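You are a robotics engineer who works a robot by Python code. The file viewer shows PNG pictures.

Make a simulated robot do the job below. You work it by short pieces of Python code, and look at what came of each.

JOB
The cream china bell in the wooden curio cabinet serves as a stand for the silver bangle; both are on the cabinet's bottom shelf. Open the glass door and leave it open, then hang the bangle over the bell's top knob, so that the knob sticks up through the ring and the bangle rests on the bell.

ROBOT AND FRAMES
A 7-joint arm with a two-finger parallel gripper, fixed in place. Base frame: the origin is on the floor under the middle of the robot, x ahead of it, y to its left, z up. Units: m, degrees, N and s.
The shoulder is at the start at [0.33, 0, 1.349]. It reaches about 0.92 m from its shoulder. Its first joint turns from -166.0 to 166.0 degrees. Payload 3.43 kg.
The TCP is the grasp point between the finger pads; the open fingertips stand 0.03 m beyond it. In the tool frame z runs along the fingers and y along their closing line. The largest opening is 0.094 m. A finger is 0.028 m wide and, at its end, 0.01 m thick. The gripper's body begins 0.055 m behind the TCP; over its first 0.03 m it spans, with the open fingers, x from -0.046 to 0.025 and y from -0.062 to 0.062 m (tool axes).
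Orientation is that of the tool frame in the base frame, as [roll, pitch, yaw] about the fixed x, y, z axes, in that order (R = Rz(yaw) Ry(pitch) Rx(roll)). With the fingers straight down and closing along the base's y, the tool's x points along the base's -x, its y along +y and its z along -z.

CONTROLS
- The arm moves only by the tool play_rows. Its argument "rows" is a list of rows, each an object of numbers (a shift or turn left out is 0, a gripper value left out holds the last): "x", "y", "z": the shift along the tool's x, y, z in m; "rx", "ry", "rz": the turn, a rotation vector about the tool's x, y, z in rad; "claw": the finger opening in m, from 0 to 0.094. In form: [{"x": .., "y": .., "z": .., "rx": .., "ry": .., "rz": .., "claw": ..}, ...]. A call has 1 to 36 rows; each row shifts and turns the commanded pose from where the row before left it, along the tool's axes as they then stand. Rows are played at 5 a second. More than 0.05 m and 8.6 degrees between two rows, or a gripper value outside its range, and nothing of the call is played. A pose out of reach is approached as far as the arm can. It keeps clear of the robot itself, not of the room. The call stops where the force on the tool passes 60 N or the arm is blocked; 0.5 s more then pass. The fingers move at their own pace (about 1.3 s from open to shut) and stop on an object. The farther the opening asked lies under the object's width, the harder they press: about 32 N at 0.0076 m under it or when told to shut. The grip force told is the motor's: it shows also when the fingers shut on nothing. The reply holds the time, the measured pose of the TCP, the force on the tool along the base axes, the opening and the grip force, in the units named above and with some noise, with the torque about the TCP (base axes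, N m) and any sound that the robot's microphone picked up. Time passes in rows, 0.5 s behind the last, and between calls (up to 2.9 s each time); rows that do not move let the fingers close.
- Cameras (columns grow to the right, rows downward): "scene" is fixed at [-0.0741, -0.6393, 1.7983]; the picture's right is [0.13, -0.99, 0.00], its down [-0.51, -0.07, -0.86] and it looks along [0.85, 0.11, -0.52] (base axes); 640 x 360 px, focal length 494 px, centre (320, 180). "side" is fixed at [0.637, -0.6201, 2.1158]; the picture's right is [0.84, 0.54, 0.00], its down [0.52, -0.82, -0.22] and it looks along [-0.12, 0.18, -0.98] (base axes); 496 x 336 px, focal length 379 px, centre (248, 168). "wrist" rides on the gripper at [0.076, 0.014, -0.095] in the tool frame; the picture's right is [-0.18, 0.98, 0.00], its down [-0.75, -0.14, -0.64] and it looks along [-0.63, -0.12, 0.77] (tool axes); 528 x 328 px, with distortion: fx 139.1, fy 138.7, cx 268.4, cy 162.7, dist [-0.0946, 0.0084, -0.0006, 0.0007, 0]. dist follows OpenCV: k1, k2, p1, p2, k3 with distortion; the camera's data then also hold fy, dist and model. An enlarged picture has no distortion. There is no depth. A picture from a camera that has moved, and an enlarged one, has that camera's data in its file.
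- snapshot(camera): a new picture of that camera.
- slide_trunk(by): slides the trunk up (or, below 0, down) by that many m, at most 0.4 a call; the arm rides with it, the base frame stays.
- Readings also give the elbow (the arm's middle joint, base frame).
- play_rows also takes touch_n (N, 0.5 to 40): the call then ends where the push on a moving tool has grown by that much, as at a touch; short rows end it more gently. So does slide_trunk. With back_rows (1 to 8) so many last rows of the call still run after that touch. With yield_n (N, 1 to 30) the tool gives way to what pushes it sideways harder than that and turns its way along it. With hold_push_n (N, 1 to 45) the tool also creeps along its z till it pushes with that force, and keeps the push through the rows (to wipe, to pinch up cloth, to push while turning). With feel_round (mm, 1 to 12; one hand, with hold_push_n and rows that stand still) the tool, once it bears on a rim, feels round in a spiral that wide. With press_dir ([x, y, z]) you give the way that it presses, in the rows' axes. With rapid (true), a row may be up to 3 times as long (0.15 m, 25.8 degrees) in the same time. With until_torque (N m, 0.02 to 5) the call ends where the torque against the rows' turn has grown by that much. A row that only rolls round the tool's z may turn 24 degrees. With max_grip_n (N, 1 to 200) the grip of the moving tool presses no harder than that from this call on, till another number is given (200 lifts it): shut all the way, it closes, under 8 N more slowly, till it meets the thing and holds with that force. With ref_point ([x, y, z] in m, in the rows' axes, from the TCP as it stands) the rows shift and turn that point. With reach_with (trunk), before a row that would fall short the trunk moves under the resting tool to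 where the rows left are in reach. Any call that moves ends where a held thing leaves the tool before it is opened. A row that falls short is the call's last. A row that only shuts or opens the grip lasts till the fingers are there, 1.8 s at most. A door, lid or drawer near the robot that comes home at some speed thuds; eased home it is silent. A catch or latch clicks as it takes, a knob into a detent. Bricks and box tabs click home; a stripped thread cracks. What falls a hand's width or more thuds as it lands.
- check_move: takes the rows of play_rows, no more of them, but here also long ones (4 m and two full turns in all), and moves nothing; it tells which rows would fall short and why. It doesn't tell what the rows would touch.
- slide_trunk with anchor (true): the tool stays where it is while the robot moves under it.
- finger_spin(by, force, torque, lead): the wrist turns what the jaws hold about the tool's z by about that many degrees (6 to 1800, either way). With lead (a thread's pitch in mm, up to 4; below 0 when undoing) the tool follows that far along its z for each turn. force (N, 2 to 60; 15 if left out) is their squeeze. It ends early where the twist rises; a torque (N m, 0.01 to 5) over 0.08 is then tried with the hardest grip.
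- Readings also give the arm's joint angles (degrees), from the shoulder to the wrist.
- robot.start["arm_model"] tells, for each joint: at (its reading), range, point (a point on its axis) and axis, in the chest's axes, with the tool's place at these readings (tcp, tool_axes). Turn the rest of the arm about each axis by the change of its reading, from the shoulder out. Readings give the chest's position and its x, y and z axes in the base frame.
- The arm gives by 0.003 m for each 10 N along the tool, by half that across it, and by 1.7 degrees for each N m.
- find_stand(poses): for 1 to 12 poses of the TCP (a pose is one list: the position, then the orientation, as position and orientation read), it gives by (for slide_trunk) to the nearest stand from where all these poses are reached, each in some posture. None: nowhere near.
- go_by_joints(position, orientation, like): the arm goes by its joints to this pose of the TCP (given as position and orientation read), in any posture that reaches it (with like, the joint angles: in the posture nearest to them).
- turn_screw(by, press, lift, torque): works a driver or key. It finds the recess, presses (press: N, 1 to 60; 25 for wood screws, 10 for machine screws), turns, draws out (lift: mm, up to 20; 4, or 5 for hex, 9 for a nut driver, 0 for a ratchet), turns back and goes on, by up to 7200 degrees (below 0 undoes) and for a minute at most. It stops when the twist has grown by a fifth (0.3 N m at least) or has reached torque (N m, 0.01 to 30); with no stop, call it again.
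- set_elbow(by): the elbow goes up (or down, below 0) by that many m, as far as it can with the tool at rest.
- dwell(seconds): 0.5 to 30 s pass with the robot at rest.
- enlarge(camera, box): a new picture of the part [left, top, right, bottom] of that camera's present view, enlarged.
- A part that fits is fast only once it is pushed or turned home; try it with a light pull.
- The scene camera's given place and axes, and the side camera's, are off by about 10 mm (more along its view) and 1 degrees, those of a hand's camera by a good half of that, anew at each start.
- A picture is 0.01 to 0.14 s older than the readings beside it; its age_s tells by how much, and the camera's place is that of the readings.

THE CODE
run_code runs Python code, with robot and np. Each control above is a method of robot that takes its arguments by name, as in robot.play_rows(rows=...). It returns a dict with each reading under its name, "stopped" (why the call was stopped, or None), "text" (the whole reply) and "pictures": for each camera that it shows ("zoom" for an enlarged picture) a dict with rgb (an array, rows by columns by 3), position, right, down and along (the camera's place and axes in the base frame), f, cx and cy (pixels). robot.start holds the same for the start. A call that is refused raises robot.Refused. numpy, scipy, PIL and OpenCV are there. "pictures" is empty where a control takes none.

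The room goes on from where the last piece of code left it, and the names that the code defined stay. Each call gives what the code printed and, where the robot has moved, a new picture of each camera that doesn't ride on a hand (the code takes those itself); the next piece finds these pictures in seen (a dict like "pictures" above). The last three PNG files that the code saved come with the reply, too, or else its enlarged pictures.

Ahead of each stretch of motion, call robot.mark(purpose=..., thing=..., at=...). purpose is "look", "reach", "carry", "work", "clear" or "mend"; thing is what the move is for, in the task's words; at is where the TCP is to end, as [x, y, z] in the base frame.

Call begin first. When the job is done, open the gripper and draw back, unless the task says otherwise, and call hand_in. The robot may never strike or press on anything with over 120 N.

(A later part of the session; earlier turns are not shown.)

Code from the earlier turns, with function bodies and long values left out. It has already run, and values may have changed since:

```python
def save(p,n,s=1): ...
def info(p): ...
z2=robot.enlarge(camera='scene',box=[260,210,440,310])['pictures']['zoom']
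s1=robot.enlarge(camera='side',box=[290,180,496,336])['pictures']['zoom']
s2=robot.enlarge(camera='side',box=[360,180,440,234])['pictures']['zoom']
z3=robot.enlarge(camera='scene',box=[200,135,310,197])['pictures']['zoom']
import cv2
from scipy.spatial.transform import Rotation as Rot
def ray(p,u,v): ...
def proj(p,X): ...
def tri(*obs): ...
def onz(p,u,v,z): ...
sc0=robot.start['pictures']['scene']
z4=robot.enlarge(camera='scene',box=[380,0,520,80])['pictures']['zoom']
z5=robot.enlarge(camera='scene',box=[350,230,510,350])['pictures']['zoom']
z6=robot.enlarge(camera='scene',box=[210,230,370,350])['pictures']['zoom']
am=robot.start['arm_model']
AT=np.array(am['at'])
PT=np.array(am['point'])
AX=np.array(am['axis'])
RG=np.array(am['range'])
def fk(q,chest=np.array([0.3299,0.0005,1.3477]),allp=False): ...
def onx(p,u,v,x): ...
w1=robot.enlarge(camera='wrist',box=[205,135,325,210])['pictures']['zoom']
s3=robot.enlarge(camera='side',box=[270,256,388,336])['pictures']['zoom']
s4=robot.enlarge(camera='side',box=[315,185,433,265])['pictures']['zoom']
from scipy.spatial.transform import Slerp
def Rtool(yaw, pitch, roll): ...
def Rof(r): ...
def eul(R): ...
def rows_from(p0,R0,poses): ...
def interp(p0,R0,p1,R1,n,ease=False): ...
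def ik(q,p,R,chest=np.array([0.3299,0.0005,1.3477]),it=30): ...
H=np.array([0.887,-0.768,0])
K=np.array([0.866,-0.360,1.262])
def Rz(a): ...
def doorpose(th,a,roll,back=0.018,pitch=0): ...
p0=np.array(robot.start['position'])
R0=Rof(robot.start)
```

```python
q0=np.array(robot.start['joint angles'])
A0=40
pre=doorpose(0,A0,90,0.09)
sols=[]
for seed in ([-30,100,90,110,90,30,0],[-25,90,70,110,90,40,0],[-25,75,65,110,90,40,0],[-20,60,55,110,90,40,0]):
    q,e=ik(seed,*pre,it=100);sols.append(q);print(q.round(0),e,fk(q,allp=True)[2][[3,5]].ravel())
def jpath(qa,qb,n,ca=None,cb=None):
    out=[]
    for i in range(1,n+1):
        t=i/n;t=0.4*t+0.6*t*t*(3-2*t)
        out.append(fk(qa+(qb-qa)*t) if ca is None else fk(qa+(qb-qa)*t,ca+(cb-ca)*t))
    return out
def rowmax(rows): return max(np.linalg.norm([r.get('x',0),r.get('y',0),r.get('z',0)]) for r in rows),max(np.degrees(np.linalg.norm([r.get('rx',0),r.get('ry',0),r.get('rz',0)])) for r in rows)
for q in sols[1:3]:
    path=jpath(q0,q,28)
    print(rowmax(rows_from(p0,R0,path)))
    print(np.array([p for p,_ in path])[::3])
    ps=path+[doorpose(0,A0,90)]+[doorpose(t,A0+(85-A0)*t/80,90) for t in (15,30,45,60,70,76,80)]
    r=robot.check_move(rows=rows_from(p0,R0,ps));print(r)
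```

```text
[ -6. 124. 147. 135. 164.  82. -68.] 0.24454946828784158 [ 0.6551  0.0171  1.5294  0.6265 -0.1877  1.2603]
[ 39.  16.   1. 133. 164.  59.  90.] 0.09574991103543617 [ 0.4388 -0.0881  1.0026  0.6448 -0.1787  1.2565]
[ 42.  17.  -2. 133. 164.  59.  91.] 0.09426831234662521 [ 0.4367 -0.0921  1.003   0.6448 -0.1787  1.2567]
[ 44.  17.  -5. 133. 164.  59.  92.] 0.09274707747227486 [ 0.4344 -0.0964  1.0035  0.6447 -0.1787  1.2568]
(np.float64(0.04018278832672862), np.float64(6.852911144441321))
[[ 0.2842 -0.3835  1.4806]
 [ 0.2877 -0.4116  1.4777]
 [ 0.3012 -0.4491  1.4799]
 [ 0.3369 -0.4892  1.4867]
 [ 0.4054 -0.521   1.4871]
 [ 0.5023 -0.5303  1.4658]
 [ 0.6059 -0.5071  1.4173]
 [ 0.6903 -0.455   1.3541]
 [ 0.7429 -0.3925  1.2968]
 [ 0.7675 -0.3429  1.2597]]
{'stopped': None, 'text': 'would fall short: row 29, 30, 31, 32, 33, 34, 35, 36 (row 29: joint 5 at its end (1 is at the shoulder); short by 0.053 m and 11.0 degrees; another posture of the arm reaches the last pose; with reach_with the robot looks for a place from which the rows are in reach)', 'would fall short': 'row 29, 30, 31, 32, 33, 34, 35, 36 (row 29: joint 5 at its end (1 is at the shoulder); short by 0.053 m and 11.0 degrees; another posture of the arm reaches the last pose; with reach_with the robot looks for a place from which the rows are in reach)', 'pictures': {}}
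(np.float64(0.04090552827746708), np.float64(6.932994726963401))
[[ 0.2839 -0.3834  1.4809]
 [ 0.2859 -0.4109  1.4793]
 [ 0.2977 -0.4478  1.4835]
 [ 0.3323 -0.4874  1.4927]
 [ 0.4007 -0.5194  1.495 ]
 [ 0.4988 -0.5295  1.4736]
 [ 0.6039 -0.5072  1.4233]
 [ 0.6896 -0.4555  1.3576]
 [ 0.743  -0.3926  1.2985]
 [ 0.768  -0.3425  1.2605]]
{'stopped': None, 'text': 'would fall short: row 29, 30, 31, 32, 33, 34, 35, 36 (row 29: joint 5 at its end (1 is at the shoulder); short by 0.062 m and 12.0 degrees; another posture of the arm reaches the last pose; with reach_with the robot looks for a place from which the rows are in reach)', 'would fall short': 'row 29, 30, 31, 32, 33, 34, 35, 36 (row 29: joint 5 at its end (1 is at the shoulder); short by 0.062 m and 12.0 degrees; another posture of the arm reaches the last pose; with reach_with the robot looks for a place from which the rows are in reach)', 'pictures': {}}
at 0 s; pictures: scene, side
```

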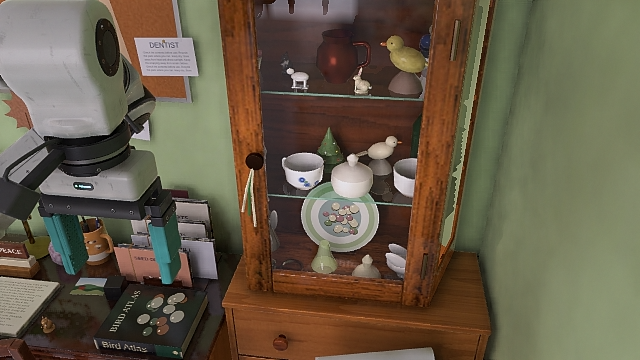

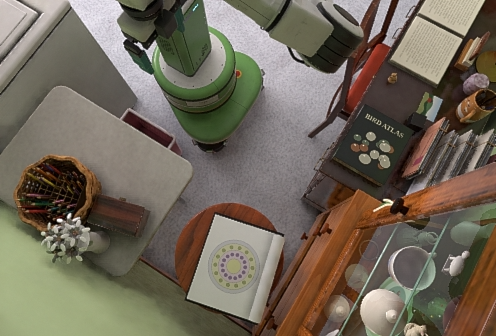

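```python
from scipy.optimize import least_squares,brentq
CH0=np.array([0.3299,0.0005,1.3477])
def frames(q):
    R=np.eye(3);out=[]
    for i in range(7):
        out.append(R@AX[i]);R=R@Rot.from_rotvec(AX[i]/np.linalg.norm(AX[i])*np.radians(q[i]-AT[i])).as_matrix()
    return np.array(out)
AX0=frames(np.zeros(7)).round(2);print(AX0)
RT0=np.diag([-1.,1,-1]);E0=np.array([0.0375,0,-0.371]);W0=np.array([0,-0.0647,-0.700])
def rj(i,a): return Rot.from_rotvec(AX0[i]*np.radians(a)).as_matrix()
def wrap(a): return (a+180)%360-180
def aik(p,R,sw,ch=CH0):
    # sw: 0 elbow up, 90 elbow to the left (seen from shoulder), 180 down, -90 right
    w=p-0.205*R[:,2]-ch;d=np.linalg.norm(w)
    f=lambda e:np.linalg.norm(E0+rj(3,e)@(W0-E0))-d
    if f(12)<0 or f(147)>0:return []
    q4=brentq(f,12,147);w0=E0+rj(3,q4)@(W0-E0)
    a0=w0/d;b0=E0-a0*(E0@a0);b0/=np.linalg.norm(b0)
    a=w/d;up=np.array([0,0,1.])-a*a[2];up/=np.linalg.norm(up);lf=np.cross(up,a)
    b=up*np.cos(np.radians(sw))+lf*np.sin(np.radians(sw))
    Rs=np.stack([a,b,np.cross(a,b)],1)@np.stack([a0,b0,np.cross(a0,b0)],1).T
    e=Rot.from_matrix(Rs).as_euler('ZYZ',degrees=True)
    sg=np.array([AX0[0][2],AX0[1][1],AX0[2][2]]);sw_=np.array([AX0[4][2],AX0[5][1],AX0[6][2]])
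    Rw=(Rs@rj(3,q4)).T@R@RT0.T;g=Rot.from_matrix(Rw).as_euler('ZYZ',degrees=True)
    out=[]
    for ee in (e,np.array([e[0]+180,-e[1],e[2]+180])):
        for gg in (g,np.array([g[0]+180,-g[1],g[2]+180])):
            q=np.r_[wrap(ee*sg),q4,wrap(gg*sw_)]
            if q[1]>0: out.append(q)
    return sorted(out,key=lambda q:-q[5])
def ok(q): return bool(np.all(q>=RG[:,0])&np.all(q<=RG[:,1]))
def swivel(q):
    P=fk(q,allp=True)[2];a=P[5]-P[1];a/=np.linalg.norm(a);up=np.array([0,0,1.])-a*a[2];up/=np.linalg.norm(up);e=P[3]-P[1]
    return np.degrees(np.arctan2(e@np.cross(up,a),e@up))
print('start swivel',swivel(q0),aik(p0,R0,swivel(q0)))
Rb=Rtool(0,35,0);Rl=Rtool(-30,22,0)
for hz in (1.3477,1.10):
  ch=np.array([0.33,0,hz]);print('=====',hz)
  for name,P in (('knob a20',doorpose(0,20,90)),('knob a40',doorpose(0,40,90)),('door40',doorpose(40,55,90)),('door76',doorpose(76,83,90)),('bangle',(np.array([0.942,-0.413,0.905]),Rb)),('bell',(np.array([0.94,-0.61,0.96]),Rl))):
    print(name)
    for sw in (30,60,90,120,150,180,210,240):
        s=aik(*P,sw,ch)
        print('  ',sw,[(q.round(0).astype(int).tolist(),ok(q)) for q in s])
```

```text
]
   120 [([-13, 58, 70, 116, -166, 73, 31], False), ([-13, 58, 70, 116, 14, -73, -149], True)]
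   150 [([0, 36, 43, 116, -163, 62, 57], True), ([0, 36, 43, 116, 17, -62, -123], True)]
   180 [([44, 25, -14, 116, -165, 50, 86], False), ([44, 25, -14, 116, 15, -50, -94], True)]
   210 [([84, 38, -67, 116, -177, 41, 122], False), ([84, 38, -67, 116, 3, -41, -58], True)]
   240 [([96, 60, -93, 116, 165, 40, 163], False), ([96, 60, -93, 116, -15, -40, -17], True)]
knob a40
   30 [([0, 124, 131, 118, -174, 67, -54], False), ([0, 124, 131, 118, 6, -67, 126], False)]
   60 [([-17, 105, 106, 118, -174, 59, -25], False), ([-17, 105, 106, 118, 6, -59, 155], True)]
   90 [([-24, 82, 88, 118, -178, 53, 7], False), ([-24, 82, 88, 118, 2, -53, -173], False)]
   120 [([-24, 58, 70, 118, 173, 49, 41], False), ([-24, 58, 70, 118, -7, -49, -139], True)]
   150 [([-12, 35, 44, 118, 163, 50, 77], True), ([-12, 35, 44, 118, -17, -50, -103], True)]
   180 [([33, 24, -14, 118, 156, 55, 110], True), ([33, 24, -14, 118, -24, -55, -70], True)]
   210 [([75, 37, -68, 118, 154, 63, 140], True), ([75, 37, -68, 118, -26, -63, -40], True)]
   240 [([86, 60, -93, 118, 156, 70, 168], True), ([86, 60, -93, 118, -24, -70, -12], True)]
door40
   30 [([50, 125, 131, 119, 126, 116, -56], False), ([50, 125, 131, 119, -54, -116, 124], False)]
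   60 [([33, 106, 106, 119, 154, 130, -28], False), ([33, 106, 106, 119, -26, -130, 152], False)]
   90 [([25, 82, 88, 119, -170, 129, 7], False), ([25, 82, 88, 119, 10, -129, -173], False)]
   120 [([25, 58, 71, 119, -143, 114, 33], True), ([25, 58, 71, 119, 37, -114, -147], True)]
   150 [([38, 35, 45, 119, -126, 91, 49], True), ([38, 35, 45, 119, 54, -91, -131], True)]
   180 [([84, 23, -14, 119, -115, 66, 59], True), ([84, 23, -14, 119, 65, -66, -121], True)]
   210 [([127, 37, -69, 119, -106, 39, 66], True), ([127, 37, -69, 119, 74, -39, -114], True)]
   240 [([138, 60, -94, 119, -94, 12, 66], True), ([138, 60, -94, 119, 86, -12, -114], True)]
door76
   30 [([82, 102, 131, 49, 134, 111, -22], True), ([82, 102, 131, 49, -46, -111, 158], True)]
   60 [([74, 93, 102, 49, 166, 115, -8], False), ([74, 93, 102, 49, -14, -115, 172], False)]
   90 [([72, 81, 75, 49, -161, 112, 6], True), ([72, 81, 75, 49, 19, -112, -174], False)]
   120 [([75, 70, 47, 49, -132, 102, 16], True), ([75, 70, 47, 49, 48, -102, -164], True)]
   150 [([84, 62, 15, 49, -104, 89, 19], True), ([84, 62, 15, 49, 76, -89, -161], True)]
   180 [([98, 59, -19, 49, -77, 76, 17], True), ([98, 59, -19, 49, 103, -76, -163], True)]
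   210 [([110, 64, -53, 49, -47, 66, 7], True), ([110, 64, -53, 49, 133, -66, -173], False)]
   240 [([118, 73, -83, 49, -14, 62, -7], True), ([118, 73, -83, 49, 166, -62, 173], False)]
bangle
   30 [([31, 77, 130, 39, 133, 54, -110], True), ([31, 77, 130, 39, -47, -54, 70], True)]
   60 [([24, 70, 104, 39, 155, 58, -98], True), ([24, 70, 104, 39, -25, -58, 82], True)]
   90 [([21, 61, 77, 39, 176, 58, -85], False), ([21, 61, 77, 39, -4, -58, 95], True)]
   120 [([24, 52, 47, 39, -163, 54, -73], True), ([24, 52, 47, 39, 17, -54, 107], True)]
   150 [([32, 45, 13, 39, -142, 46, -63], True), ([32, 45, 13, 39, 38, -46, 117], True)]
   180 [([46, 43, -26, 39, -119, 37, -56], True), ([46, 43, -26, 39, 61, -37, 124], True)]
   210 [([58, 47, -63, 39, -91, 26, -56], True), ([58, 47, -63, 39, 89, -26, 124], True)]
   240 [([64, 56, -95, 39, -47, 17, -73], True), ([64, 56, -95, 39, 133, -17, 107], True)]
bell
   30 []
   60 []
   90 []
   120 []
   150 []
   180 []
   210 []
   240 []
===== 1.1
knob a20
   30 [([-9, 148, 104, 111, 138, 64, -28], False), ([-9, 148, 104, 111, -42, -64, 152], False)]
   60 [([-16, 125, 80, 111, 145, 77, -4], False), ([-16, 125, 80, 111, -35, -77, 176], False)]
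   90 [([-12, 101, 63, 111, 157, 86, 20], True), ([-12, 101, 63, 111, -23, -86, -160], True)]
   120 [([-2, 80, 44, 111, 171, 89, 46], False), ([-2, 80, 44, 111, -9, -89, -134], True)]
   150 [([16, 65, 19, 111, -175, 86, 72], False), ([16, 65, 19, 111, 5, -86, -108], True)]
   180 [([42, 59, -12, 111, -164, 77, 97], True), ([42, 59, -12, 111, 16, -77, -83], True)]
   210 [([68, 66, -43, 111, -157, 64, 121], True), ([68, 66, -43, 111, 23, -64, -59], True)]
   240 [([85, 82, -66, 111, -156, 50, 147], True), ([85, 82, -66, 111, 24, -50, -33], True)]
knob a40
   30 [([-21, 148, 102, 113, 160, 40, -43], False), ([-21, 148, 102, 113, -20, -40, 137], False)]
   60 [([-27, 125, 79, 113, 148, 48, -6], False), ([-27, 125, 79, 113, -32, -48, 174], False)]
   90 [([-23, 101, 62, 113, 144, 59, 24], True), ([-23, 101, 62, 113, -36, -59, -156], True)]
   120 [([-13, 80, 44, 113, 148, 70, 50], True), ([-13, 80, 44, 113, -32, -70, -130], True)]
   150 [([6, 64, 19, 113, 155, 79, 76], True), ([6, 64, 19, 113, -25, -79, -104], True)]
   180 [([32, 58, -12, 113, 166, 84, 102], False), ([32, 58, -12, 113, -14, -84, -78], True)]
   210 [([58, 65, -43, 113, 177, 83, 128], False), ([58, 65, -43, 113, -3, -83, -52], True)]
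   240 [([75, 82, -66, 113, -172, 78, 154], False), ([75, 82, -66, 113, 8, -78, -26], True)]
door40
   30 [([28, 149, 100, 115, 117, 106, -27], False), ([28, 149, 100, 115, -63, -106, 153], False)]
   60 [([22, 125, 78, 115, 140, 124, -6], False), ([22, 125, 78, 115, -40, -124, 174], False)]
   90 [([26, 101, 61, 115, 174, 130, 27], False), ([26, 101, 61, 115, -6, -130, -153], False)]
   120 [([37, 80, 43, 115, -153, 121, 57], False), ([37, 80, 43, 115, 27, -121, -123], False)]
   150 [([56, 64, 19, 115, -132, 101, 77], True), ([56, 64, 19, 115, 48, -101, -103], True)]
   180 [([83, 58, -12, 115, -118, 77, 88], True), ([83, 58, -12, 115, 62, -77, -92], True)]
   210 [([109, 65, -43, 115, -107, 52, 94], True), ([109, 65, -43, 115, 73, -52, -86], True)]
   240 [([127, 82, -66, 115, -92, 25, 95], True), ([127, 82, -66, 115, 88, -25, -85], True)]
door76
   30 [([82, 119, 123, 41, 139, 109, 4], True), ([82, 119, 123, 41, -41, -109, -176], False)]
   60 [([76, 111, 92, 41, 170, 111, 16], False), ([76, 111, 92, 41, -10, -111, -164], True)]
   90 [([75, 101, 63, 41, -158, 107, 27], True), ([75, 101, 63, 41, 22, -107, -153], True)]
   120 [([80, 91, 35, 41, -129, 98, 34], True), ([80, 91, 35, 41, 51, -98, -146], True)]
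   150 [([88, 85, 7, 41, -101, 87, 36], True), ([88, 85, 7, 41, 79, -87, -144], True)]
   180 [([98, 84, -22, 41, -72, 76, 33], True), ([98, 84, -22, 41, 108, -76, -147], True)]
   210 [([107, 87, -51, 41, -42, 69, 24], True), ([107, 87, -51, 41, 138, -69, -156], True)]
   240 [([114, 95, -79, 41, -9, 66, 12], True), ([114, 95, -79, 41, 171, -66, -168], False)]
bangle
   30 [([24, 112, 135, 73, 114, 63, -110], True), ([24, 112, 135, 73, -66, -63, 70], True)]
   60 [([12, 99, 107, 73, 133, 77, -96], True), ([12, 99, 107, 73, -47, -77, 84], True)]
   90 [([8, 83, 82, 73, 153, 85, -79], True), ([8, 83, 82, 73, -27, -85, 101], True)]
   120 [([11, 66, 56, 73, 176, 87, -61], False), ([11, 66, 56, 73, -4, -87, 119], True)]
   150 [([24, 53, 25, 73, -163, 82, -42], True), ([24, 53, 25, 73, 17, -82, 138], True)]
   180 [([45, 48, -14, 73, -143, 70, -27], True), ([45, 48, -14, 73, 37, -70, 153], True)]
   210 [([65, 54, -51, 73, -125, 55, -15], True), ([65, 54, -51, 73, 55, -55, 165], True)]
   240 [([76, 68, -81, 73, -107, 37, -8], True), ([76, 68, -81, 73, 73, -37, 172], False)]
bell
   30 [([37, 101, 128, 42, 127, 39, -86], True), ([37, 101, 128, 42, -53, -39, 94], True)]
   60 [([31, 93, 99, 42, 143, 45, -71], True), ([31, 93, 99, 42, -37, -45, 109], True)]
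   90 [([29, 83, 70, 42, 160, 48, -56], True), ([29, 83, 70, 42, -20, -48, 124], True)]
   120 [([32, 73, 41, 42, 177, 47, -40], False), ([32, 73, 41, 42, -3, -47, 140], True)]
   150 [([40, 66, 10, 42, -166, 43, -25], False), ([40, 66, 10, 42, 14, -43, 155], True)]
   180 [([51, 64, -22, 42, -149, 36, -10], True), ([51, 64, -22, 42, 31, -36, 170], True)]
   210 [([62, 68, -55, 42, -133, 27, 3], True), ([62, 68, -55, 42, 47, -27, -177], False)]
   240 [([68, 77, -85, 42, -115, 16, 14], True), ([68, 77, -85, 42, 65, -16, -166], True)]
at 0 s; pictures: none, as the robot has not moved
```

```python
H=np.array([0.890,-0.768,0]);K=np.array([0.867,-0.360,1.262])
A0=68
g=doorpose(0,A0,-90);pre=(g[0]-0.06*g[1][:,2]+np.array([-0.025,0,0]),g[1]);print(g[0],pre[0])
for name,P in (('pre',pre),('g',g))+tuple((t,doorpose(t,A0+(85-A0)*t/78,-90)) for t in (15,30,45,60,70,78)):
    print(name,[ (sw,s[1].round(0).astype(int).tolist(),ok(s[1])) for sw in (90,115,140) for s in [aik(*P,sw)] if s])
qpre=aik(*pre,115)[1]
for t in np.linspace(0,1,11):
    p,R,P=fk(q0+(qpre-q0)*t,allp=True);d=pre[0]-p0;print(round(t,1),p,P[3],P[5],round(np.linalg.norm(np.cross(p-p0,d))/np.linalg.norm(d),3))
a=robot.enlarge(camera='scene',box=[0,100,280,330])['pictures']['zoom'];save(a,'a.png',1.5)
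b=robot.enlarge(camera='wrist',box=[300,70,470,240])['pictures']['zoom'];save(b,'b.png',2)
```

```text
[ 0.8603 -0.3433  1.262 ] [ 0.8128 -0.2877  1.262 ]
pre [(90, [-42, 82, 88, 119, -27, -10, 33], True), (115, [-43, 62, 74, 119, -72, -26, 91], True), (140, [-36, 42, 55, 119, -75, -47, 108], True)]
g [(90, [-31, 82, 87, 106, -34, -8, 40], True), (115, [-31, 63, 70, 106, -73, -25, 95], True), (140, [-23, 46, 49, 106, -73, -44, 111], True)]
15 [(90, [-28, 82, 89, 129, 0, -45, 8], True), (115, [-30, 61, 77, 129, -16, -44, 42], True), (140, [-25, 40, 61, 129, -30, -49, 74], True)]
30 [(90, [-7, 82, 90, 137, 5, -86, 6], True), (115, [-10, 60, 79, 137, 8, -78, 29], True), (140, [-7, 38, 66, 137, 8, -70, 53], True)]
45 [(90, [21, 82, 89, 126, 8, -114, 6], True), (115, [20, 61, 76, 126, 24, -103, 28], True), (140, [25, 40, 59, 126, 35, -88, 46], True)]
60 [(90, [44, 82, 86, 100, 10, -122, 6], False), (115, [45, 64, 69, 100, 34, -112, 26], True), (140, [53, 47, 47, 100, 52, -96, 38], True)]
70 [(90, [59, 82, 82, 74, 13, -119, 6], False), (115, [61, 68, 61, 74, 38, -110, 20], True), (140, [69, 56, 37, 74, 59, -96, 29], True)]
78 [(90, [76, 81, 69, 39, 23, -106, 6], True), (115, [78, 73, 45, 39, 48, -99, 12], True), (140, [84, 67, 20, 39, 71, -90, 14], True)]
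0.0 [ 0.2839 -0.3771  1.4819] [ 0.5534 -0.2388  1.526 ] [ 0.2841 -0.3769  1.6869] 0.001
0.1 [ 0.2866 -0.362   1.4489] [ 0.5986 -0.2126  1.494 ] [ 0.3541 -0.4027  1.6382] 0.033
0.2 [ 0.2893 -0.3508  1.4451] [ 0.6379 -0.1767  1.4605] [ 0.4241 -0.4087  1.5883] 0.04
0.3 [ 0.3037 -0.3525  1.4645] [ 0.6691 -0.1328  1.426 ] [ 0.4892 -0.3968  1.5395] 0.023
0.4 [ 0.3412 -0.3673  1.4942] [ 0.6906 -0.083   1.3907] [ 0.5462 -0.3702  1.4934] 0.033
0.5 [ 0.4069 -0.3869  1.5185] [ 0.7013 -0.0297  1.3551] [ 0.5929 -0.3326  1.4516] 0.084
0.6 [ 0.4955 -0.3993  1.5236] [0.7007 0.0245 1.3193] [ 0.6288 -0.2878  1.4149] 0.129
0.7 [ 0.5926 -0.3947  1.5017] [0.689  0.077  1.2838] [ 0.6546 -0.239   1.3836] 0.149
0.8 [ 0.6793 -0.3696  1.4535] [0.6669 0.1251 1.2488] [ 0.6715 -0.1886  1.3575] 0.135
0.9 [ 0.7387 -0.328   1.3876] [0.6359 0.1666 1.2148] [ 0.6812 -0.1382  1.336 ] 0.09
1.0 [ 0.7619 -0.2786  1.318 ] [0.5977 0.1997 1.182 ] [ 0.6851 -0.0885  1.3179] 0.038
at 0 s; pictures: a.png, b.png
```

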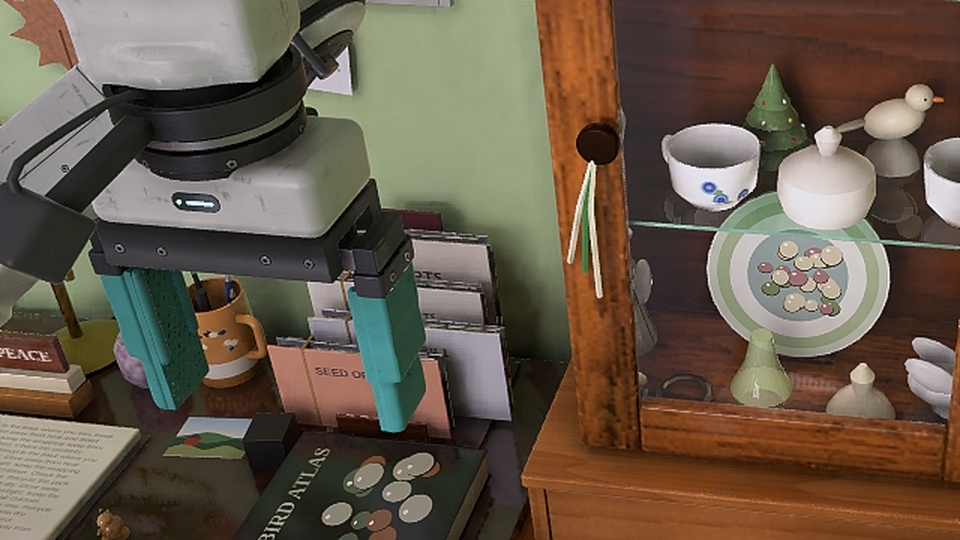

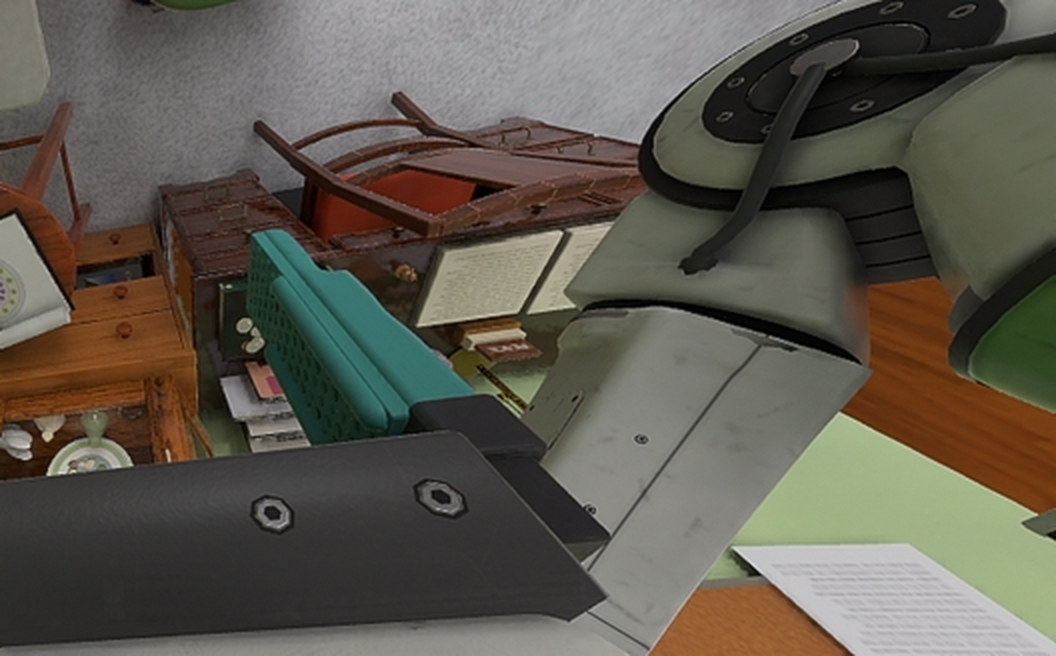

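```python
AXn=AX/np.linalg.norm(AX,axis=1)[:,None]
KX=[np.array([[0,-a[2],a[1]],[a[2],0,-a[0]],[-a[1],a[0],0]]) for a in AXn];KK=[k@k for k in KX]
TCP0=np.array(am['tcp']);TA=np.array(am['tool_axes']).T
def fk(q,chest=CH0,allp=False):
    R=np.eye(3);t=np.zeros(3);pts=[]
    for i in range(7):
        pts.append(R@PT[i]+t+chest);a=np.radians(q[i]-AT[i])
        Ri=np.eye(3)+np.sin(a)*KX[i]+(1-np.cos(a))*KK[i]
        t=t+R@(PT[i]-Ri@PT[i]);R=R@Ri
        if i==4: wc=R@(PT[5]-0.0647*AXn[5])+t+chest
    p=R@TCP0+t+chest;Rt=R@TA
    return (p,Rt,np.array(pts+[wc])) if allp else (p,Rt)
def swv(P):
    a=P[7]-P[1];a=a/np.linalg.norm(a);up=np.array([0,0,1.])-a*a[2];up/=np.linalg.norm(up);e=P[3]-P[1]
    return np.degrees(np.arctan2(e@np.cross(up,a),e@up))
def nik(p,R,sw,seed,ch=CH0,w=0.0005):
    def f(q):
        pc,Rc,P=fk(q,ch,True)
        return np.r_[p-pc,0.2*(Rc-R).ravel(),w*wrap(swv(P)-sw)]
    s=least_squares(f,np.clip(seed,RG[:,0]+.1,RG[:,1]-.1),bounds=(RG[:,0],RG[:,1]),x_scale=30)
    return s.x,np.linalg.norm(s.fun[:12])
for A0 in (45,68):
 g=doorpose(0,A0,-90);pre=(g[0]-0.06*g[1][:,2]+np.array([-0.025,0,0]),g[1])
 for sw in (70,100,130):
  q=np.array([-40,70,80,115,0,-30,20.]);print('A0',A0,'sw',sw)
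  for name,P in (('pre',pre),('g',g))+tuple((t,doorpose(t,A0+(85-A0)*t/78,-90)) for t in (15,30,45,60,78)):
    q,e=nik(*P,sw,q);print('  ',name,q.round(0),round(e,4),fk(q,allp=True)[2][3].round(2))
```

```text
A0 45 sw 70
   pre [-27. 105. 104. 134.  10. -62. -23.] 0.0 [0.67 0.13 1.44]
   g [-20. 104. 105. 118.  10. -53. -25.] 0.0 [0.68 0.09 1.43]
   15 [-10. 105. 104. 132.   1. -82. -20.] 0.0 [0.69 0.03 1.44]
   30 [  12.  105.  104.  131.  -10. -109.  -21.] 0.0 [ 0.68 -0.11  1.43]
   45 [  40.  114.  117.  114.  -33. -115.  -37.] 0.002 [ 0.57 -0.25  1.49]
   60 [  59.  110.  121.   88.  -39. -115.  -31.] 0.0017 [ 0.49 -0.32  1.46]
   78 [  81.   94.  110.   34.  -21. -105.   -8.] 0.0 [ 0.36 -0.37  1.36]
A0 45 sw 100
   pre [-35.  80.  88. 132.   0. -52.  11.] 0.0 [0.65 0.18 1.28]
   g [-27.  80.  86. 116.  -1. -44.  11.] 0.0 [0.67 0.13 1.29]
   15 [-18.  80.  88. 132.   4. -76.   9.] 0.0 [0.69 0.08 1.28]
   30 [   3.   79.   88.  135.    9. -107.    9.] 0.0 [ 0.69 -0.06  1.28]
   45 [  25.   59.   75.  127.   34. -115.   33.] 0.003 [ 0.61 -0.17  1.17]
   60 [  50.   56.   61.  105.   49. -115.   36.] 0.0031 [ 0.51 -0.26  1.16]
   78 [  76.   85.   81.   42.   11. -111.    2.] 0.0 [ 0.38 -0.37  1.32]
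A0 45 sw 130
   pre [-35.  53.  73. 129. -15. -48.  49.] 0.0 [0.6  0.15 1.13]
   g [-25.  55.  68. 113. -16. -41.  52.] 0.0 [0.63 0.1  1.15]
   15 [-19.  53.  73. 132.   4. -68.  39.] 0.0 [0.63 0.07 1.13]
   30 [  1.  52.  75. 137.  23. -95.  37.] 0.0 [ 0.63 -0.04  1.13]
   45 [  26.   54.   71.  127.   39. -112.   38.] 0.0 [ 0.59 -0.17  1.14]
   60 [  50.   55.   60.  105.   49. -115.   37.] 0.0004 [ 0.51 -0.26  1.15]
   78 [  77.   73.   53.   51.   43. -109.   16.] 0.0 [ 0.38 -0.36  1.26]
A0 68 sw 70
   pre [-37. 103. 107. 127.  44. -29. -48.] 0.0 [0.64 0.19 1.42]
   g [-27. 102. 107. 114.  44. -26. -52.] 0.0 [0.67 0.13 1.41]
   15 [-21. 105. 104. 132.  13. -55. -25.] 0.0 [0.68 0.09 1.43]
   30 [  2. 105. 104. 137.  -1. -92. -20.] 0.0 [ 0.69 -0.05  1.44]
   45 [  28.  104.  105.  123.  -14. -114.  -22.] 0.0 [ 0.63 -0.2   1.43]
   60 [  54.  108.  116.   94.  -32. -115.  -28.] 0.0013 [ 0.51 -0.31  1.45]
   78 [  81.   94.  110.   34.  -21. -105.   -8.] 0.0 [ 0.36 -0.37  1.36]
A0 68 sw 100
   pre [-41.  83.  90. 112. -34.  -4.  41.] 0.0005 [0.63 0.22 1.3 ]
   g [-31.  85.  90. 101. -24.  -3.  30.] 0.0005 [0.67 0.16 1.31]
   15 [-28.  80.  88. 129.  -2. -44.  12.] 0.0 [0.67 0.14 1.28]
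   30 [ -7.  79.  89. 138.   6. -86.   9.] 0.0 [0.7  0.01 1.28]
   45 [  20.   80.   88.  128.   10. -115.    9.] 0.0 [ 0.66 -0.16  1.28]
   60 [  45.   60.   67.  108.   40. -115.   31.] 0.003 [ 0.54 -0.26  1.18]
   78 [  76.   85.   81.   42.   11. -111.    2.] 0.0 [ 0.38 -0.37  1.32]
A0 68 sw 130
   pre [-41.  81.  90. 112. -40.  -4.  48.] 0.0038 [0.63 0.22 1.29]
   g [-31.  83.  89. 101. -26.  -3.  33.] 0.0034 [0.67 0.16 1.31]
   15 [-28.  53.  72. 125. -22. -41.  55.] 0.0 [0.61 0.11 1.13]
   30 [-10.  52.  75. 139.   8. -77.  38.] 0.0 [0.63 0.02 1.13]
   45 [  20.   53.   73.  132.   30. -103.   37.] 0.0 [ 0.6  -0.13  1.13]
   60 [  46.   58.   65.  108.   43. -114.   34.] 0.0 [ 0.53 -0.25  1.16]
   78 [  77.   73.   53.   51.   43. -109.   16.] 0.0 [ 0.38 -0.36  1.26]
at 0 s; pictures: none, as the robot has not moved
```

```python
A0=57
g=doorpose(0,A0,-90);pre=(g[0]-0.06*g[1][:,2]+np.array([-0.008,0,0]),g[1])
qpre,e=nik(*pre,100,[-38,80,88,125,0,-35,12]);print(pre[0],qpre,e)
mx=0
for t in np.linspace(0,1,11):
    p,R,P=fk(q0+(qpre-q0)*t,allp=True);d=pre[0]-p0;print(round(t,1),p,P[3],round(np.linalg.norm(np.cross(p-p0,d))/np.linalg.norm(d),3));mx=max(mx,p[0])
assert mx<0.83 and e<1e-3
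robot.mark(purpose='reach',thing='glass door knob',at=g[0].tolist())
r=robot.go_by_joints(position=pre[0].tolist(),orientation=eul(pre[1]).tolist(),like=qpre.tolist());print(r['text'])
wA=robot.snapshot(camera='wrist')['pictures']['wrist'];save(wA,'wA.png',2)
sA=robot.enlarge(camera='side',box=[335,140,453,220])['pictures']['zoom'];save(sA,'sA.png',2)
zA=robot.enlarge(camera='scene',box=[130,115,320,222])['pictures']['zoom'];save(zA,'zA.png',2);rA=r
```

```text
[ 0.8165 -0.2946  1.262 ] [-39.7227  79.8123  87.208  121.6203  -9.318  -25.2815  18.2471] 1.0606600003519027e-07
0.0 [ 0.2839 -0.3771  1.4819] [ 0.5534 -0.2388  1.526 ] 0.001
0.1 [ 0.2924 -0.3824  1.4474] [ 0.5934 -0.2119  1.504 ] 0.03
0.2 [ 0.3033 -0.3904  1.427 ] [ 0.6289 -0.1777  1.4811] 0.047
0.3 [ 0.3224 -0.4042  1.4189] [ 0.6585 -0.1371  1.4577] 0.056
0.4 [ 0.356  -0.4233  1.4186] [ 0.6809 -0.0911  1.4336] 0.066
0.5 [ 0.4088 -0.4427  1.4199] [ 0.6952 -0.0414  1.4091] 0.084
0.6 [ 0.4815 -0.4545  1.4161] [0.7007 0.0105 1.3843] 0.106
0.7 [ 0.5696 -0.4502  1.4011] [0.6972 0.0629 1.3592] 0.119
0.8 [ 0.6634 -0.423   1.3707] [0.6847 0.1139 1.3341] 0.109
0.9 [ 0.7502 -0.3701  1.3236] [0.6636 0.162  1.3091] 0.07
1.0 [ 0.8165 -0.2946  1.262 ] [0.6347 0.2054 1.2841] 0.0
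t: 4.6
position: [0.8171, -0.2962, 1.2621]
orientation: [90.0, 0.0, 33.0]
wrist_force: [-0.4, 0.3, 0.2]
wrist_torque: [-0.03, -0.02, -0.01]
finger_gap: 0.0941
finger_force: 0.0
joint angles: [-39.8, 79.7, 87.0, 121.6, -10.1, -25.3, 19.0]
elbow: [0.6346, 0.2061, 1.2829]
trunk travel left (down, up): [-0.544, 0.066]
chest position: [0.33, 0.0007, 1.3472]
chest axes: [[1.0, 0.0, -0.0002], [0.0, 1.0, 0.0], [0.0002, 0.0, 1.0]]
at 5 s; pictures: scene, side, wA.png, sA.png, zA.png
```

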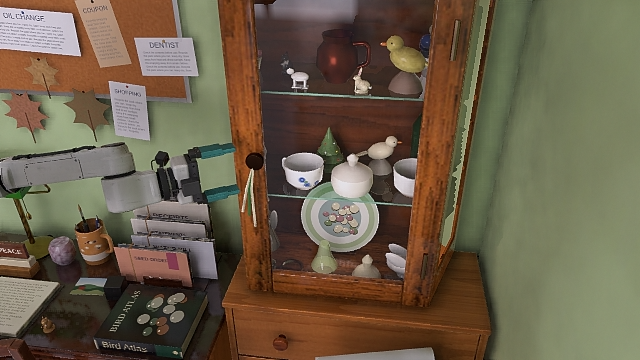

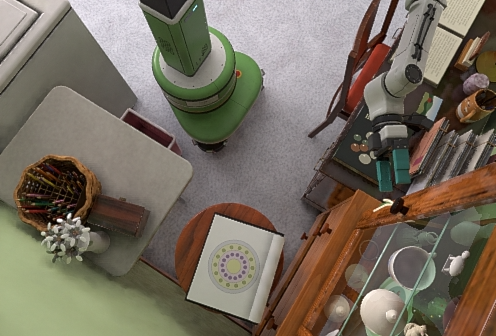

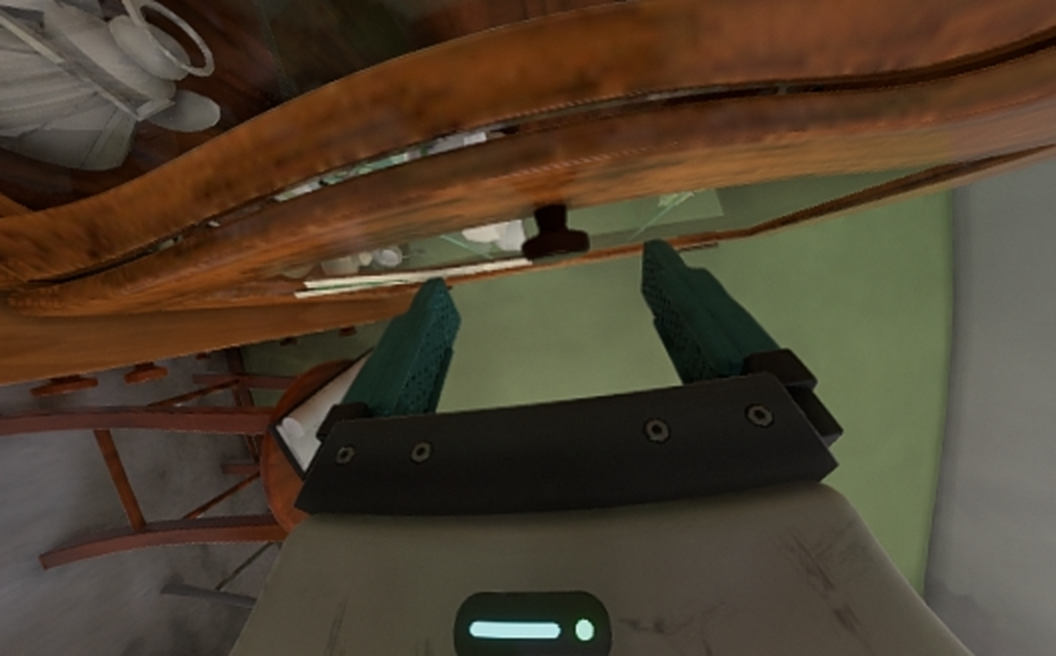

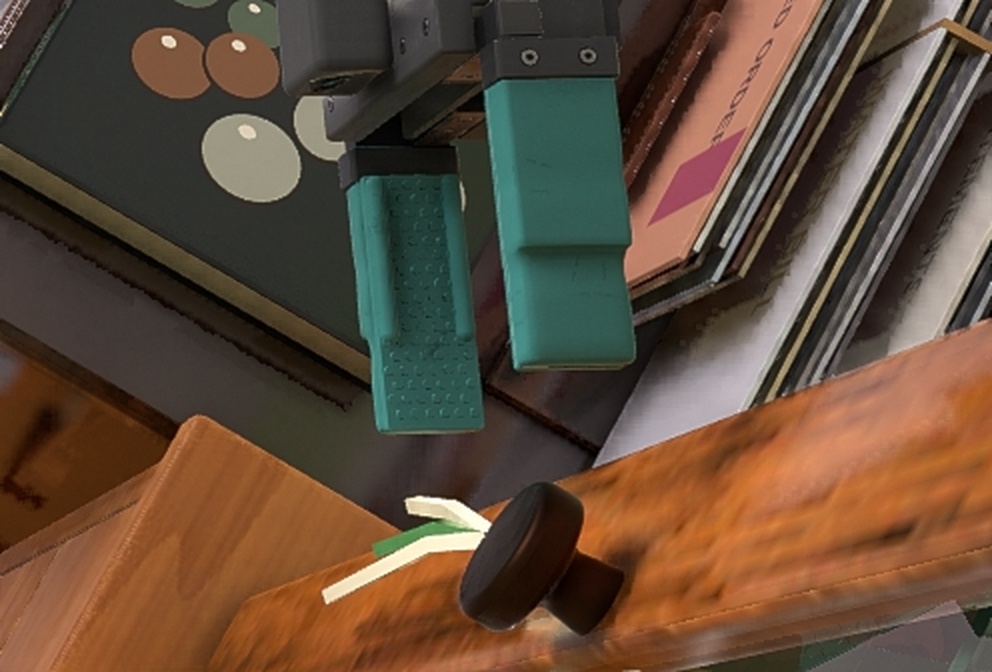

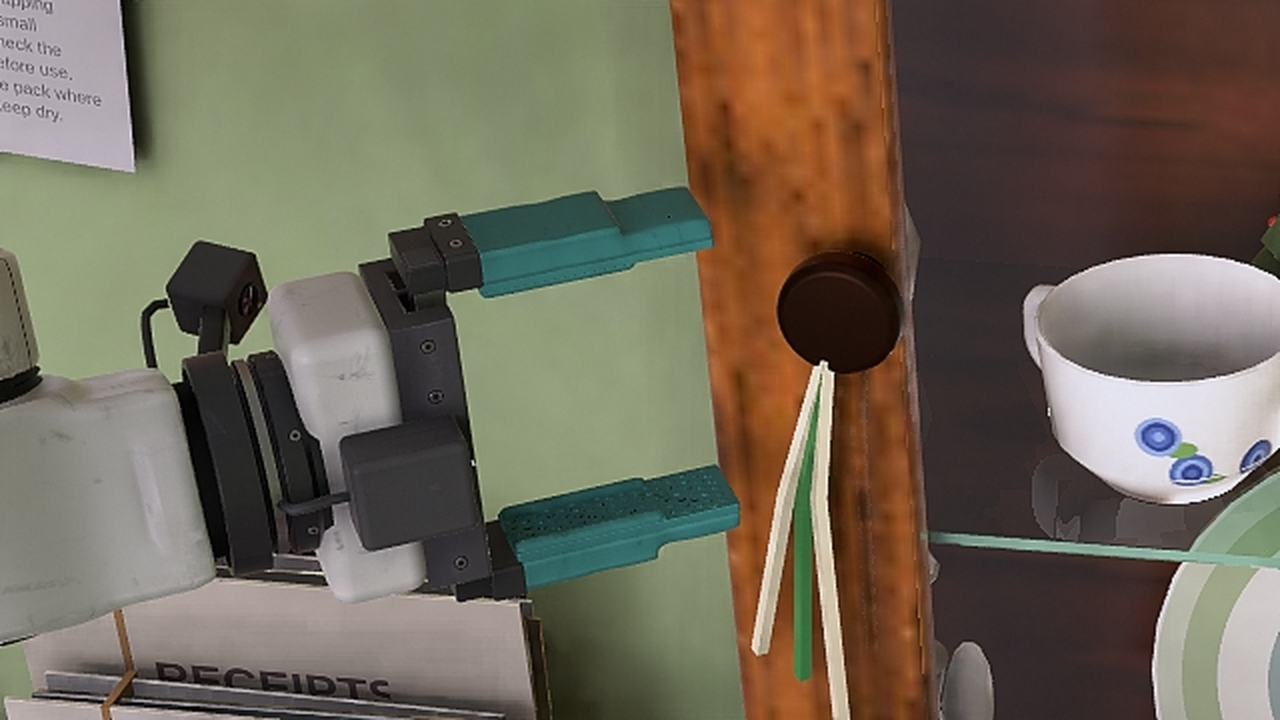

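```python
wA2=robot.enlarge(camera='wrist',box=[195,80,355,180])['pictures']['zoom'];save(wA2,'wA2.png',2)
sB=robot.enlarge(camera='side',box=[352,165,432,219])['pictures']['zoom'];save(sB,'sB.png',2)
zB=robot.enlarge(camera='scene',box=[170,135,290,202])['pictures']['zoom'];save(zB,'zB.png',2)
RA=Rof(rA);pA=np.array(rA['position'])
for sx in (-1,1):
  for y in (-0.057,-0.047,0.047,0.057):
    X=pA+RA@[0.014*sx,y,0.03];print(sx,y,(2*proj(wA2,X)).round(),(2*proj(sB,X)).round(),(2*proj(zB,X)).round())
```

```text
-1 -0.057 [190. 524.] [304. 323.] [702. 612.]
-1 -0.047 [240. 516.] [321. 315.] [698. 572.]
-1 0.047 [748. 441.] [502. 228.] [656. 171.]
-1 0.057 [806. 432.] [523. 217.] [651. 126.]
1 -0.057 [125. 397.] [447. 321.] [663. 548.]
1 -0.047 [180. 387.] [466. 313.] [659. 508.]
1 0.047 [751. 290.] [662. 226.] [616. 113.]
1 0.057 [818. 279.] [686. 216.] [611.  69.]
at 5 s; pictures: wA2.png, sB.png, zB.png
```

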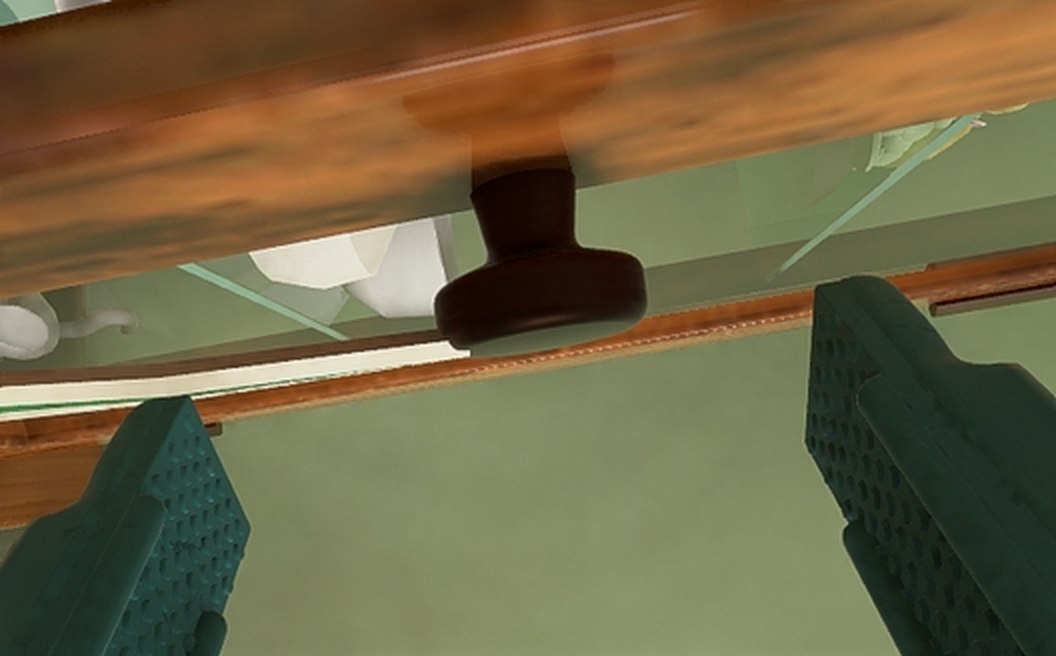

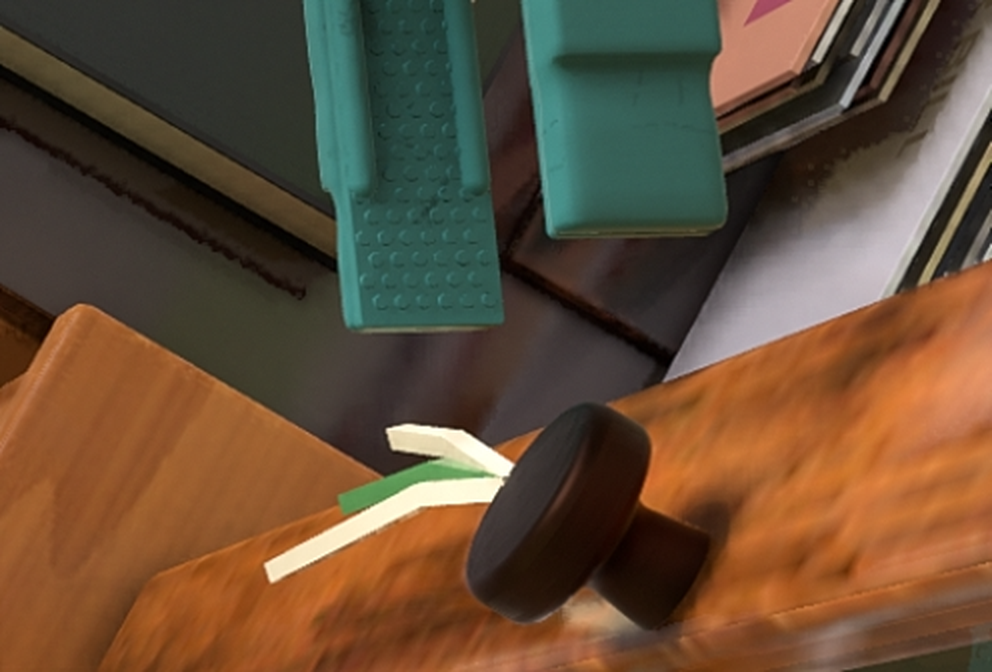

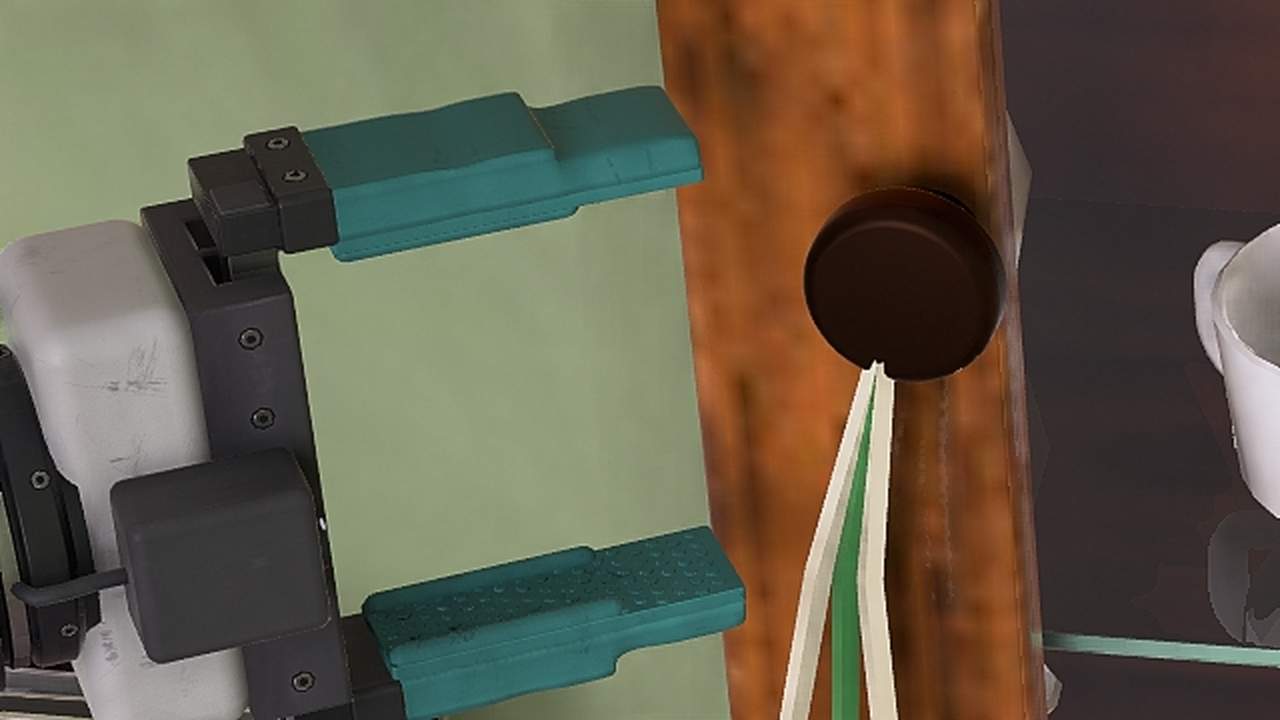

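```python
# picture registry: name -> (pic, cam, scale, toolpose)
PICS={'z2':(z2,0,1,None),'z4':(z4,0,2,None),'z5':(z5,0,2,None),'z6':(z6,0,2,None),'zB':(zB,0,2,None),'a':(a,0,1.5,None),'sc0':(sc0,0,1,None),
 's1':(s1,1,2,None),'s3':(s3,1,2,None),'s4':(s4,1,2,None),'sB':(sB,1,2,None),'w1':(w1,2,2,(p0,R0)),'wA2':(wA2,2,2,(pA,RA))}
def corr(p,cam,c,tp=None):
    dt=c[cam*6:cam*6+3];dr=c[cam*6+3:cam*6+6]
    B=np.stack([p['right'],p['down'],p['along']],1)
    B2=B@Rot.from_rotvec(dr).as_matrix()
    q=dict(p);q['position']=np.array(p['position'])+B@dt;q['right'],q['down'],q['along']=B2.T
    return q
TIPS=[((pA,RA),-1,-1,[('wA2',251,528),('sB',358,327),('zB',745,590)]),((pA,RA),1,-1,[('wA2',190,395),('sB',503,323),('zB',709,526)]),
 ((pA,RA),-1,1,[('wA2',806,443),('sB',548,238),('zB',703,180)]),((pA,RA),1,1,[('wA2',815,286)]),
 ((p0,R0),1,1,[('a',177,409)]),((p0,R0),-1,1,[('a',207,374)]),((p0,R0),1,-1,[('a',383,431)])]
LM={'bell':[('z6',1105,152),('s3',604,468),('w1',423,487)],
 'jl':[('z6',540,371),('w1',706,305),('s4',333,371)],'jr':[('z5',470,446),('w1',304,360),('s3',275,573)],
 'chest':[('z6',233,432),('w1',860,230),('s4',362,37)],'dk':[('z6',581,688),('w1',650,160),('s4',74,362)],
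 'rib':[('a',600,297),('w1',775,512),('s4',495,218)],'h1':[('z5',615,145),('w1',207,532),('wA2',220,429)],
 'h2':[('z4',663,545),('wA2',932,309)],
 'knob':[('zB',899,302),('sB',522,503),('wA2',546,336)],'bowl':[('sc0',353,154.5),('s1',554,594)]}
def solveBA(verbose=True):
    names=list(LM)
    X0=[tri(*[(PICS[n][0],u/PICS[n][2],v/PICS[n][2]) for n,u,v in LM[k]])[0] for k in names]
    def f(x,det=False):
        c=x[:18];fg=x[18:21];X=dict(zip(names,x[21:].reshape(-1,3)))
        C={n:corr(v[0],v[1],c) for n,v in PICS.items()};res=[];lab=[]
        def ob(P,n,u,v,s,l):
            o,d=ray(C[n],u/PICS[n][2],v/PICS[n][2]);e=np.cross(P-o,d);sg=s*(0.4+0.6*np.linalg.norm(P-o))*(1.5 if PICS[n][1]==2 else 1)
            res.extend(e/sg);lab.append((l,n,round(float(np.linalg.norm(e))*1000,1)))
        for (p,R),sx,sy,obs in TIPS:
            for n,u,v in obs: ob(p+R@[sx*(0.014+fg[0]),sy*(0.047+fg[1]),0.03+fg[2]],n,u,v,0.0007,'tip')
        for k in names:
            for n,u,v in LM[k]: ob(X[k],n,u,v,0.001,k)
        res.extend(c/np.array([.01,.01,.015,.017,.017,.017]*2+[.005]*3+[.01]*3));res.extend(fg/np.array([.0005,.002,.001]))
        res.extend([(X['jl'][2]-X['jr'][2])/.001,(X['h1'][0]-X['h2'][0])/.001,(X['h1'][1]-X['h2'][1])/.001])
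        return (X,lab) if det else np.array(res)
    s=least_squares(f,np.r_[np.zeros(21),np.ravel(X0)],loss='soft_l1',x_scale=0.01)
    X,lab=f(s.x,True)
    if verbose:
        print(s.x[:18].reshape(3,6),s.x[18:21]);print([l for l in lab if l[2]>0.8])
        for k in X:print(k,X[k])
    return s.x[:18],X
CAL,XL=solveBA()
```

```text
[[-0.0016  0.001  -0.0077  0.0032 -0.0059  0.0012]
 [-0.0036 -0.0044 -0.0006  0.0038 -0.003   0.0179]
 [-0.0057 -0.0015  0.0086  0.0052  0.0003  0.0034]] [-0.0004  0.0013  0.0001]
[('tip', 'a', 0.9), ('tip', 'a', 1.4), ('jr', 'w1', 1.5), ('jr', 's3', 1.0), ('chest', 'w1', 1.1), ('chest', 's4', 1.1), ('dk', 'z6', 1.0), ('dk', 'w1', 4.1), ('rib', 'w1', 0.9)]
bell [ 0.9386 -0.6189  0.9623]
jl [ 0.8805 -0.3726  0.8572]
jr [ 0.8799 -0.716   0.8572]
chest [ 0.8294 -0.2462  0.8518]
dk [ 0.808  -0.4024  0.7386]
rib [ 0.8563 -0.3471  1.089 ]
h1 [ 0.873  -0.7596  1.0346]
h2 [ 0.8732 -0.7598  1.51  ]
knob [ 0.8497 -0.3598  1.2701]
bowl [ 0.9661 -0.5704  1.2444]
at 5 s; pictures: none, as the robot has not moved
```

```python
H=np.array([0.877,-0.760,0]);K=np.array([0.856,-0.3598,1.270])
g=doorpose(0,A0,-90)
def arel(t): return A0+(86-A0)*min(1,max(0,t-3)/52)
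cur=(pA,RA)
app=[P+(0.06,) for P in interp(*cur,*g,5,True)]
arc=[doorpose(t,arel(t),-90) for t in np.arange(3,81,3.)]
print(robot.check_move(rows=rows_from(*cur,app+arc))['text'])
robot.mark(purpose='reach',thing='glass door knob',at=g[0].tolist())
r=robot.play_rows(rows=rows_from(*cur,app)+[{'claw':0.0},{},{}],max_grip_n=20);print(r['text'],g[0])
save(robot.enlarge(camera='wrist',box=[195,90,355,190])['pictures']['zoom'],'w.png',1.5)
save(robot.enlarge(camera='side',box=[352,175,432,229])['pictures']['zoom'],'s.png',1.5)
```

```text
every row is in reach
t: 6.7
position: [0.8289, -0.3179, 1.2646]
orientation: [95.2, 0.3, 34.1]
wrist_force: [-2.8, 0.5, 3.4]
wrist_torque: [0.04, 0.07, -0.05]
finger_gap: 0.0789
finger_force: 0.1
joint angles: [-34.6, 86.0, 87.7, 117.3, -16.5, -28.0, 18.2]
elbow: [0.6564, 0.178, 1.3247]
joints allow a turn about the tool's z of: [130.0, -290.0]
trunk travel left (down, up): [-0.543, 0.067]
chest position: [0.3298, 0.0004, 1.3472]
chest axes: [[1.0, -0.0008, 0.0], [0.0008, 1.0, -0.0002], [0.0, 0.0002, 1.0]]
stops so far: 1, the hardest at 61 N
stopped in row 6: the force on the tool passed its limit at 61 N (the readings are from after the stop); the commanded pose is now the measured one [ 0.8462 -0.3447  1.27  ]
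at 7 s; hardest force stop 61 N; pictures: scene, side, w.png, s.png
```

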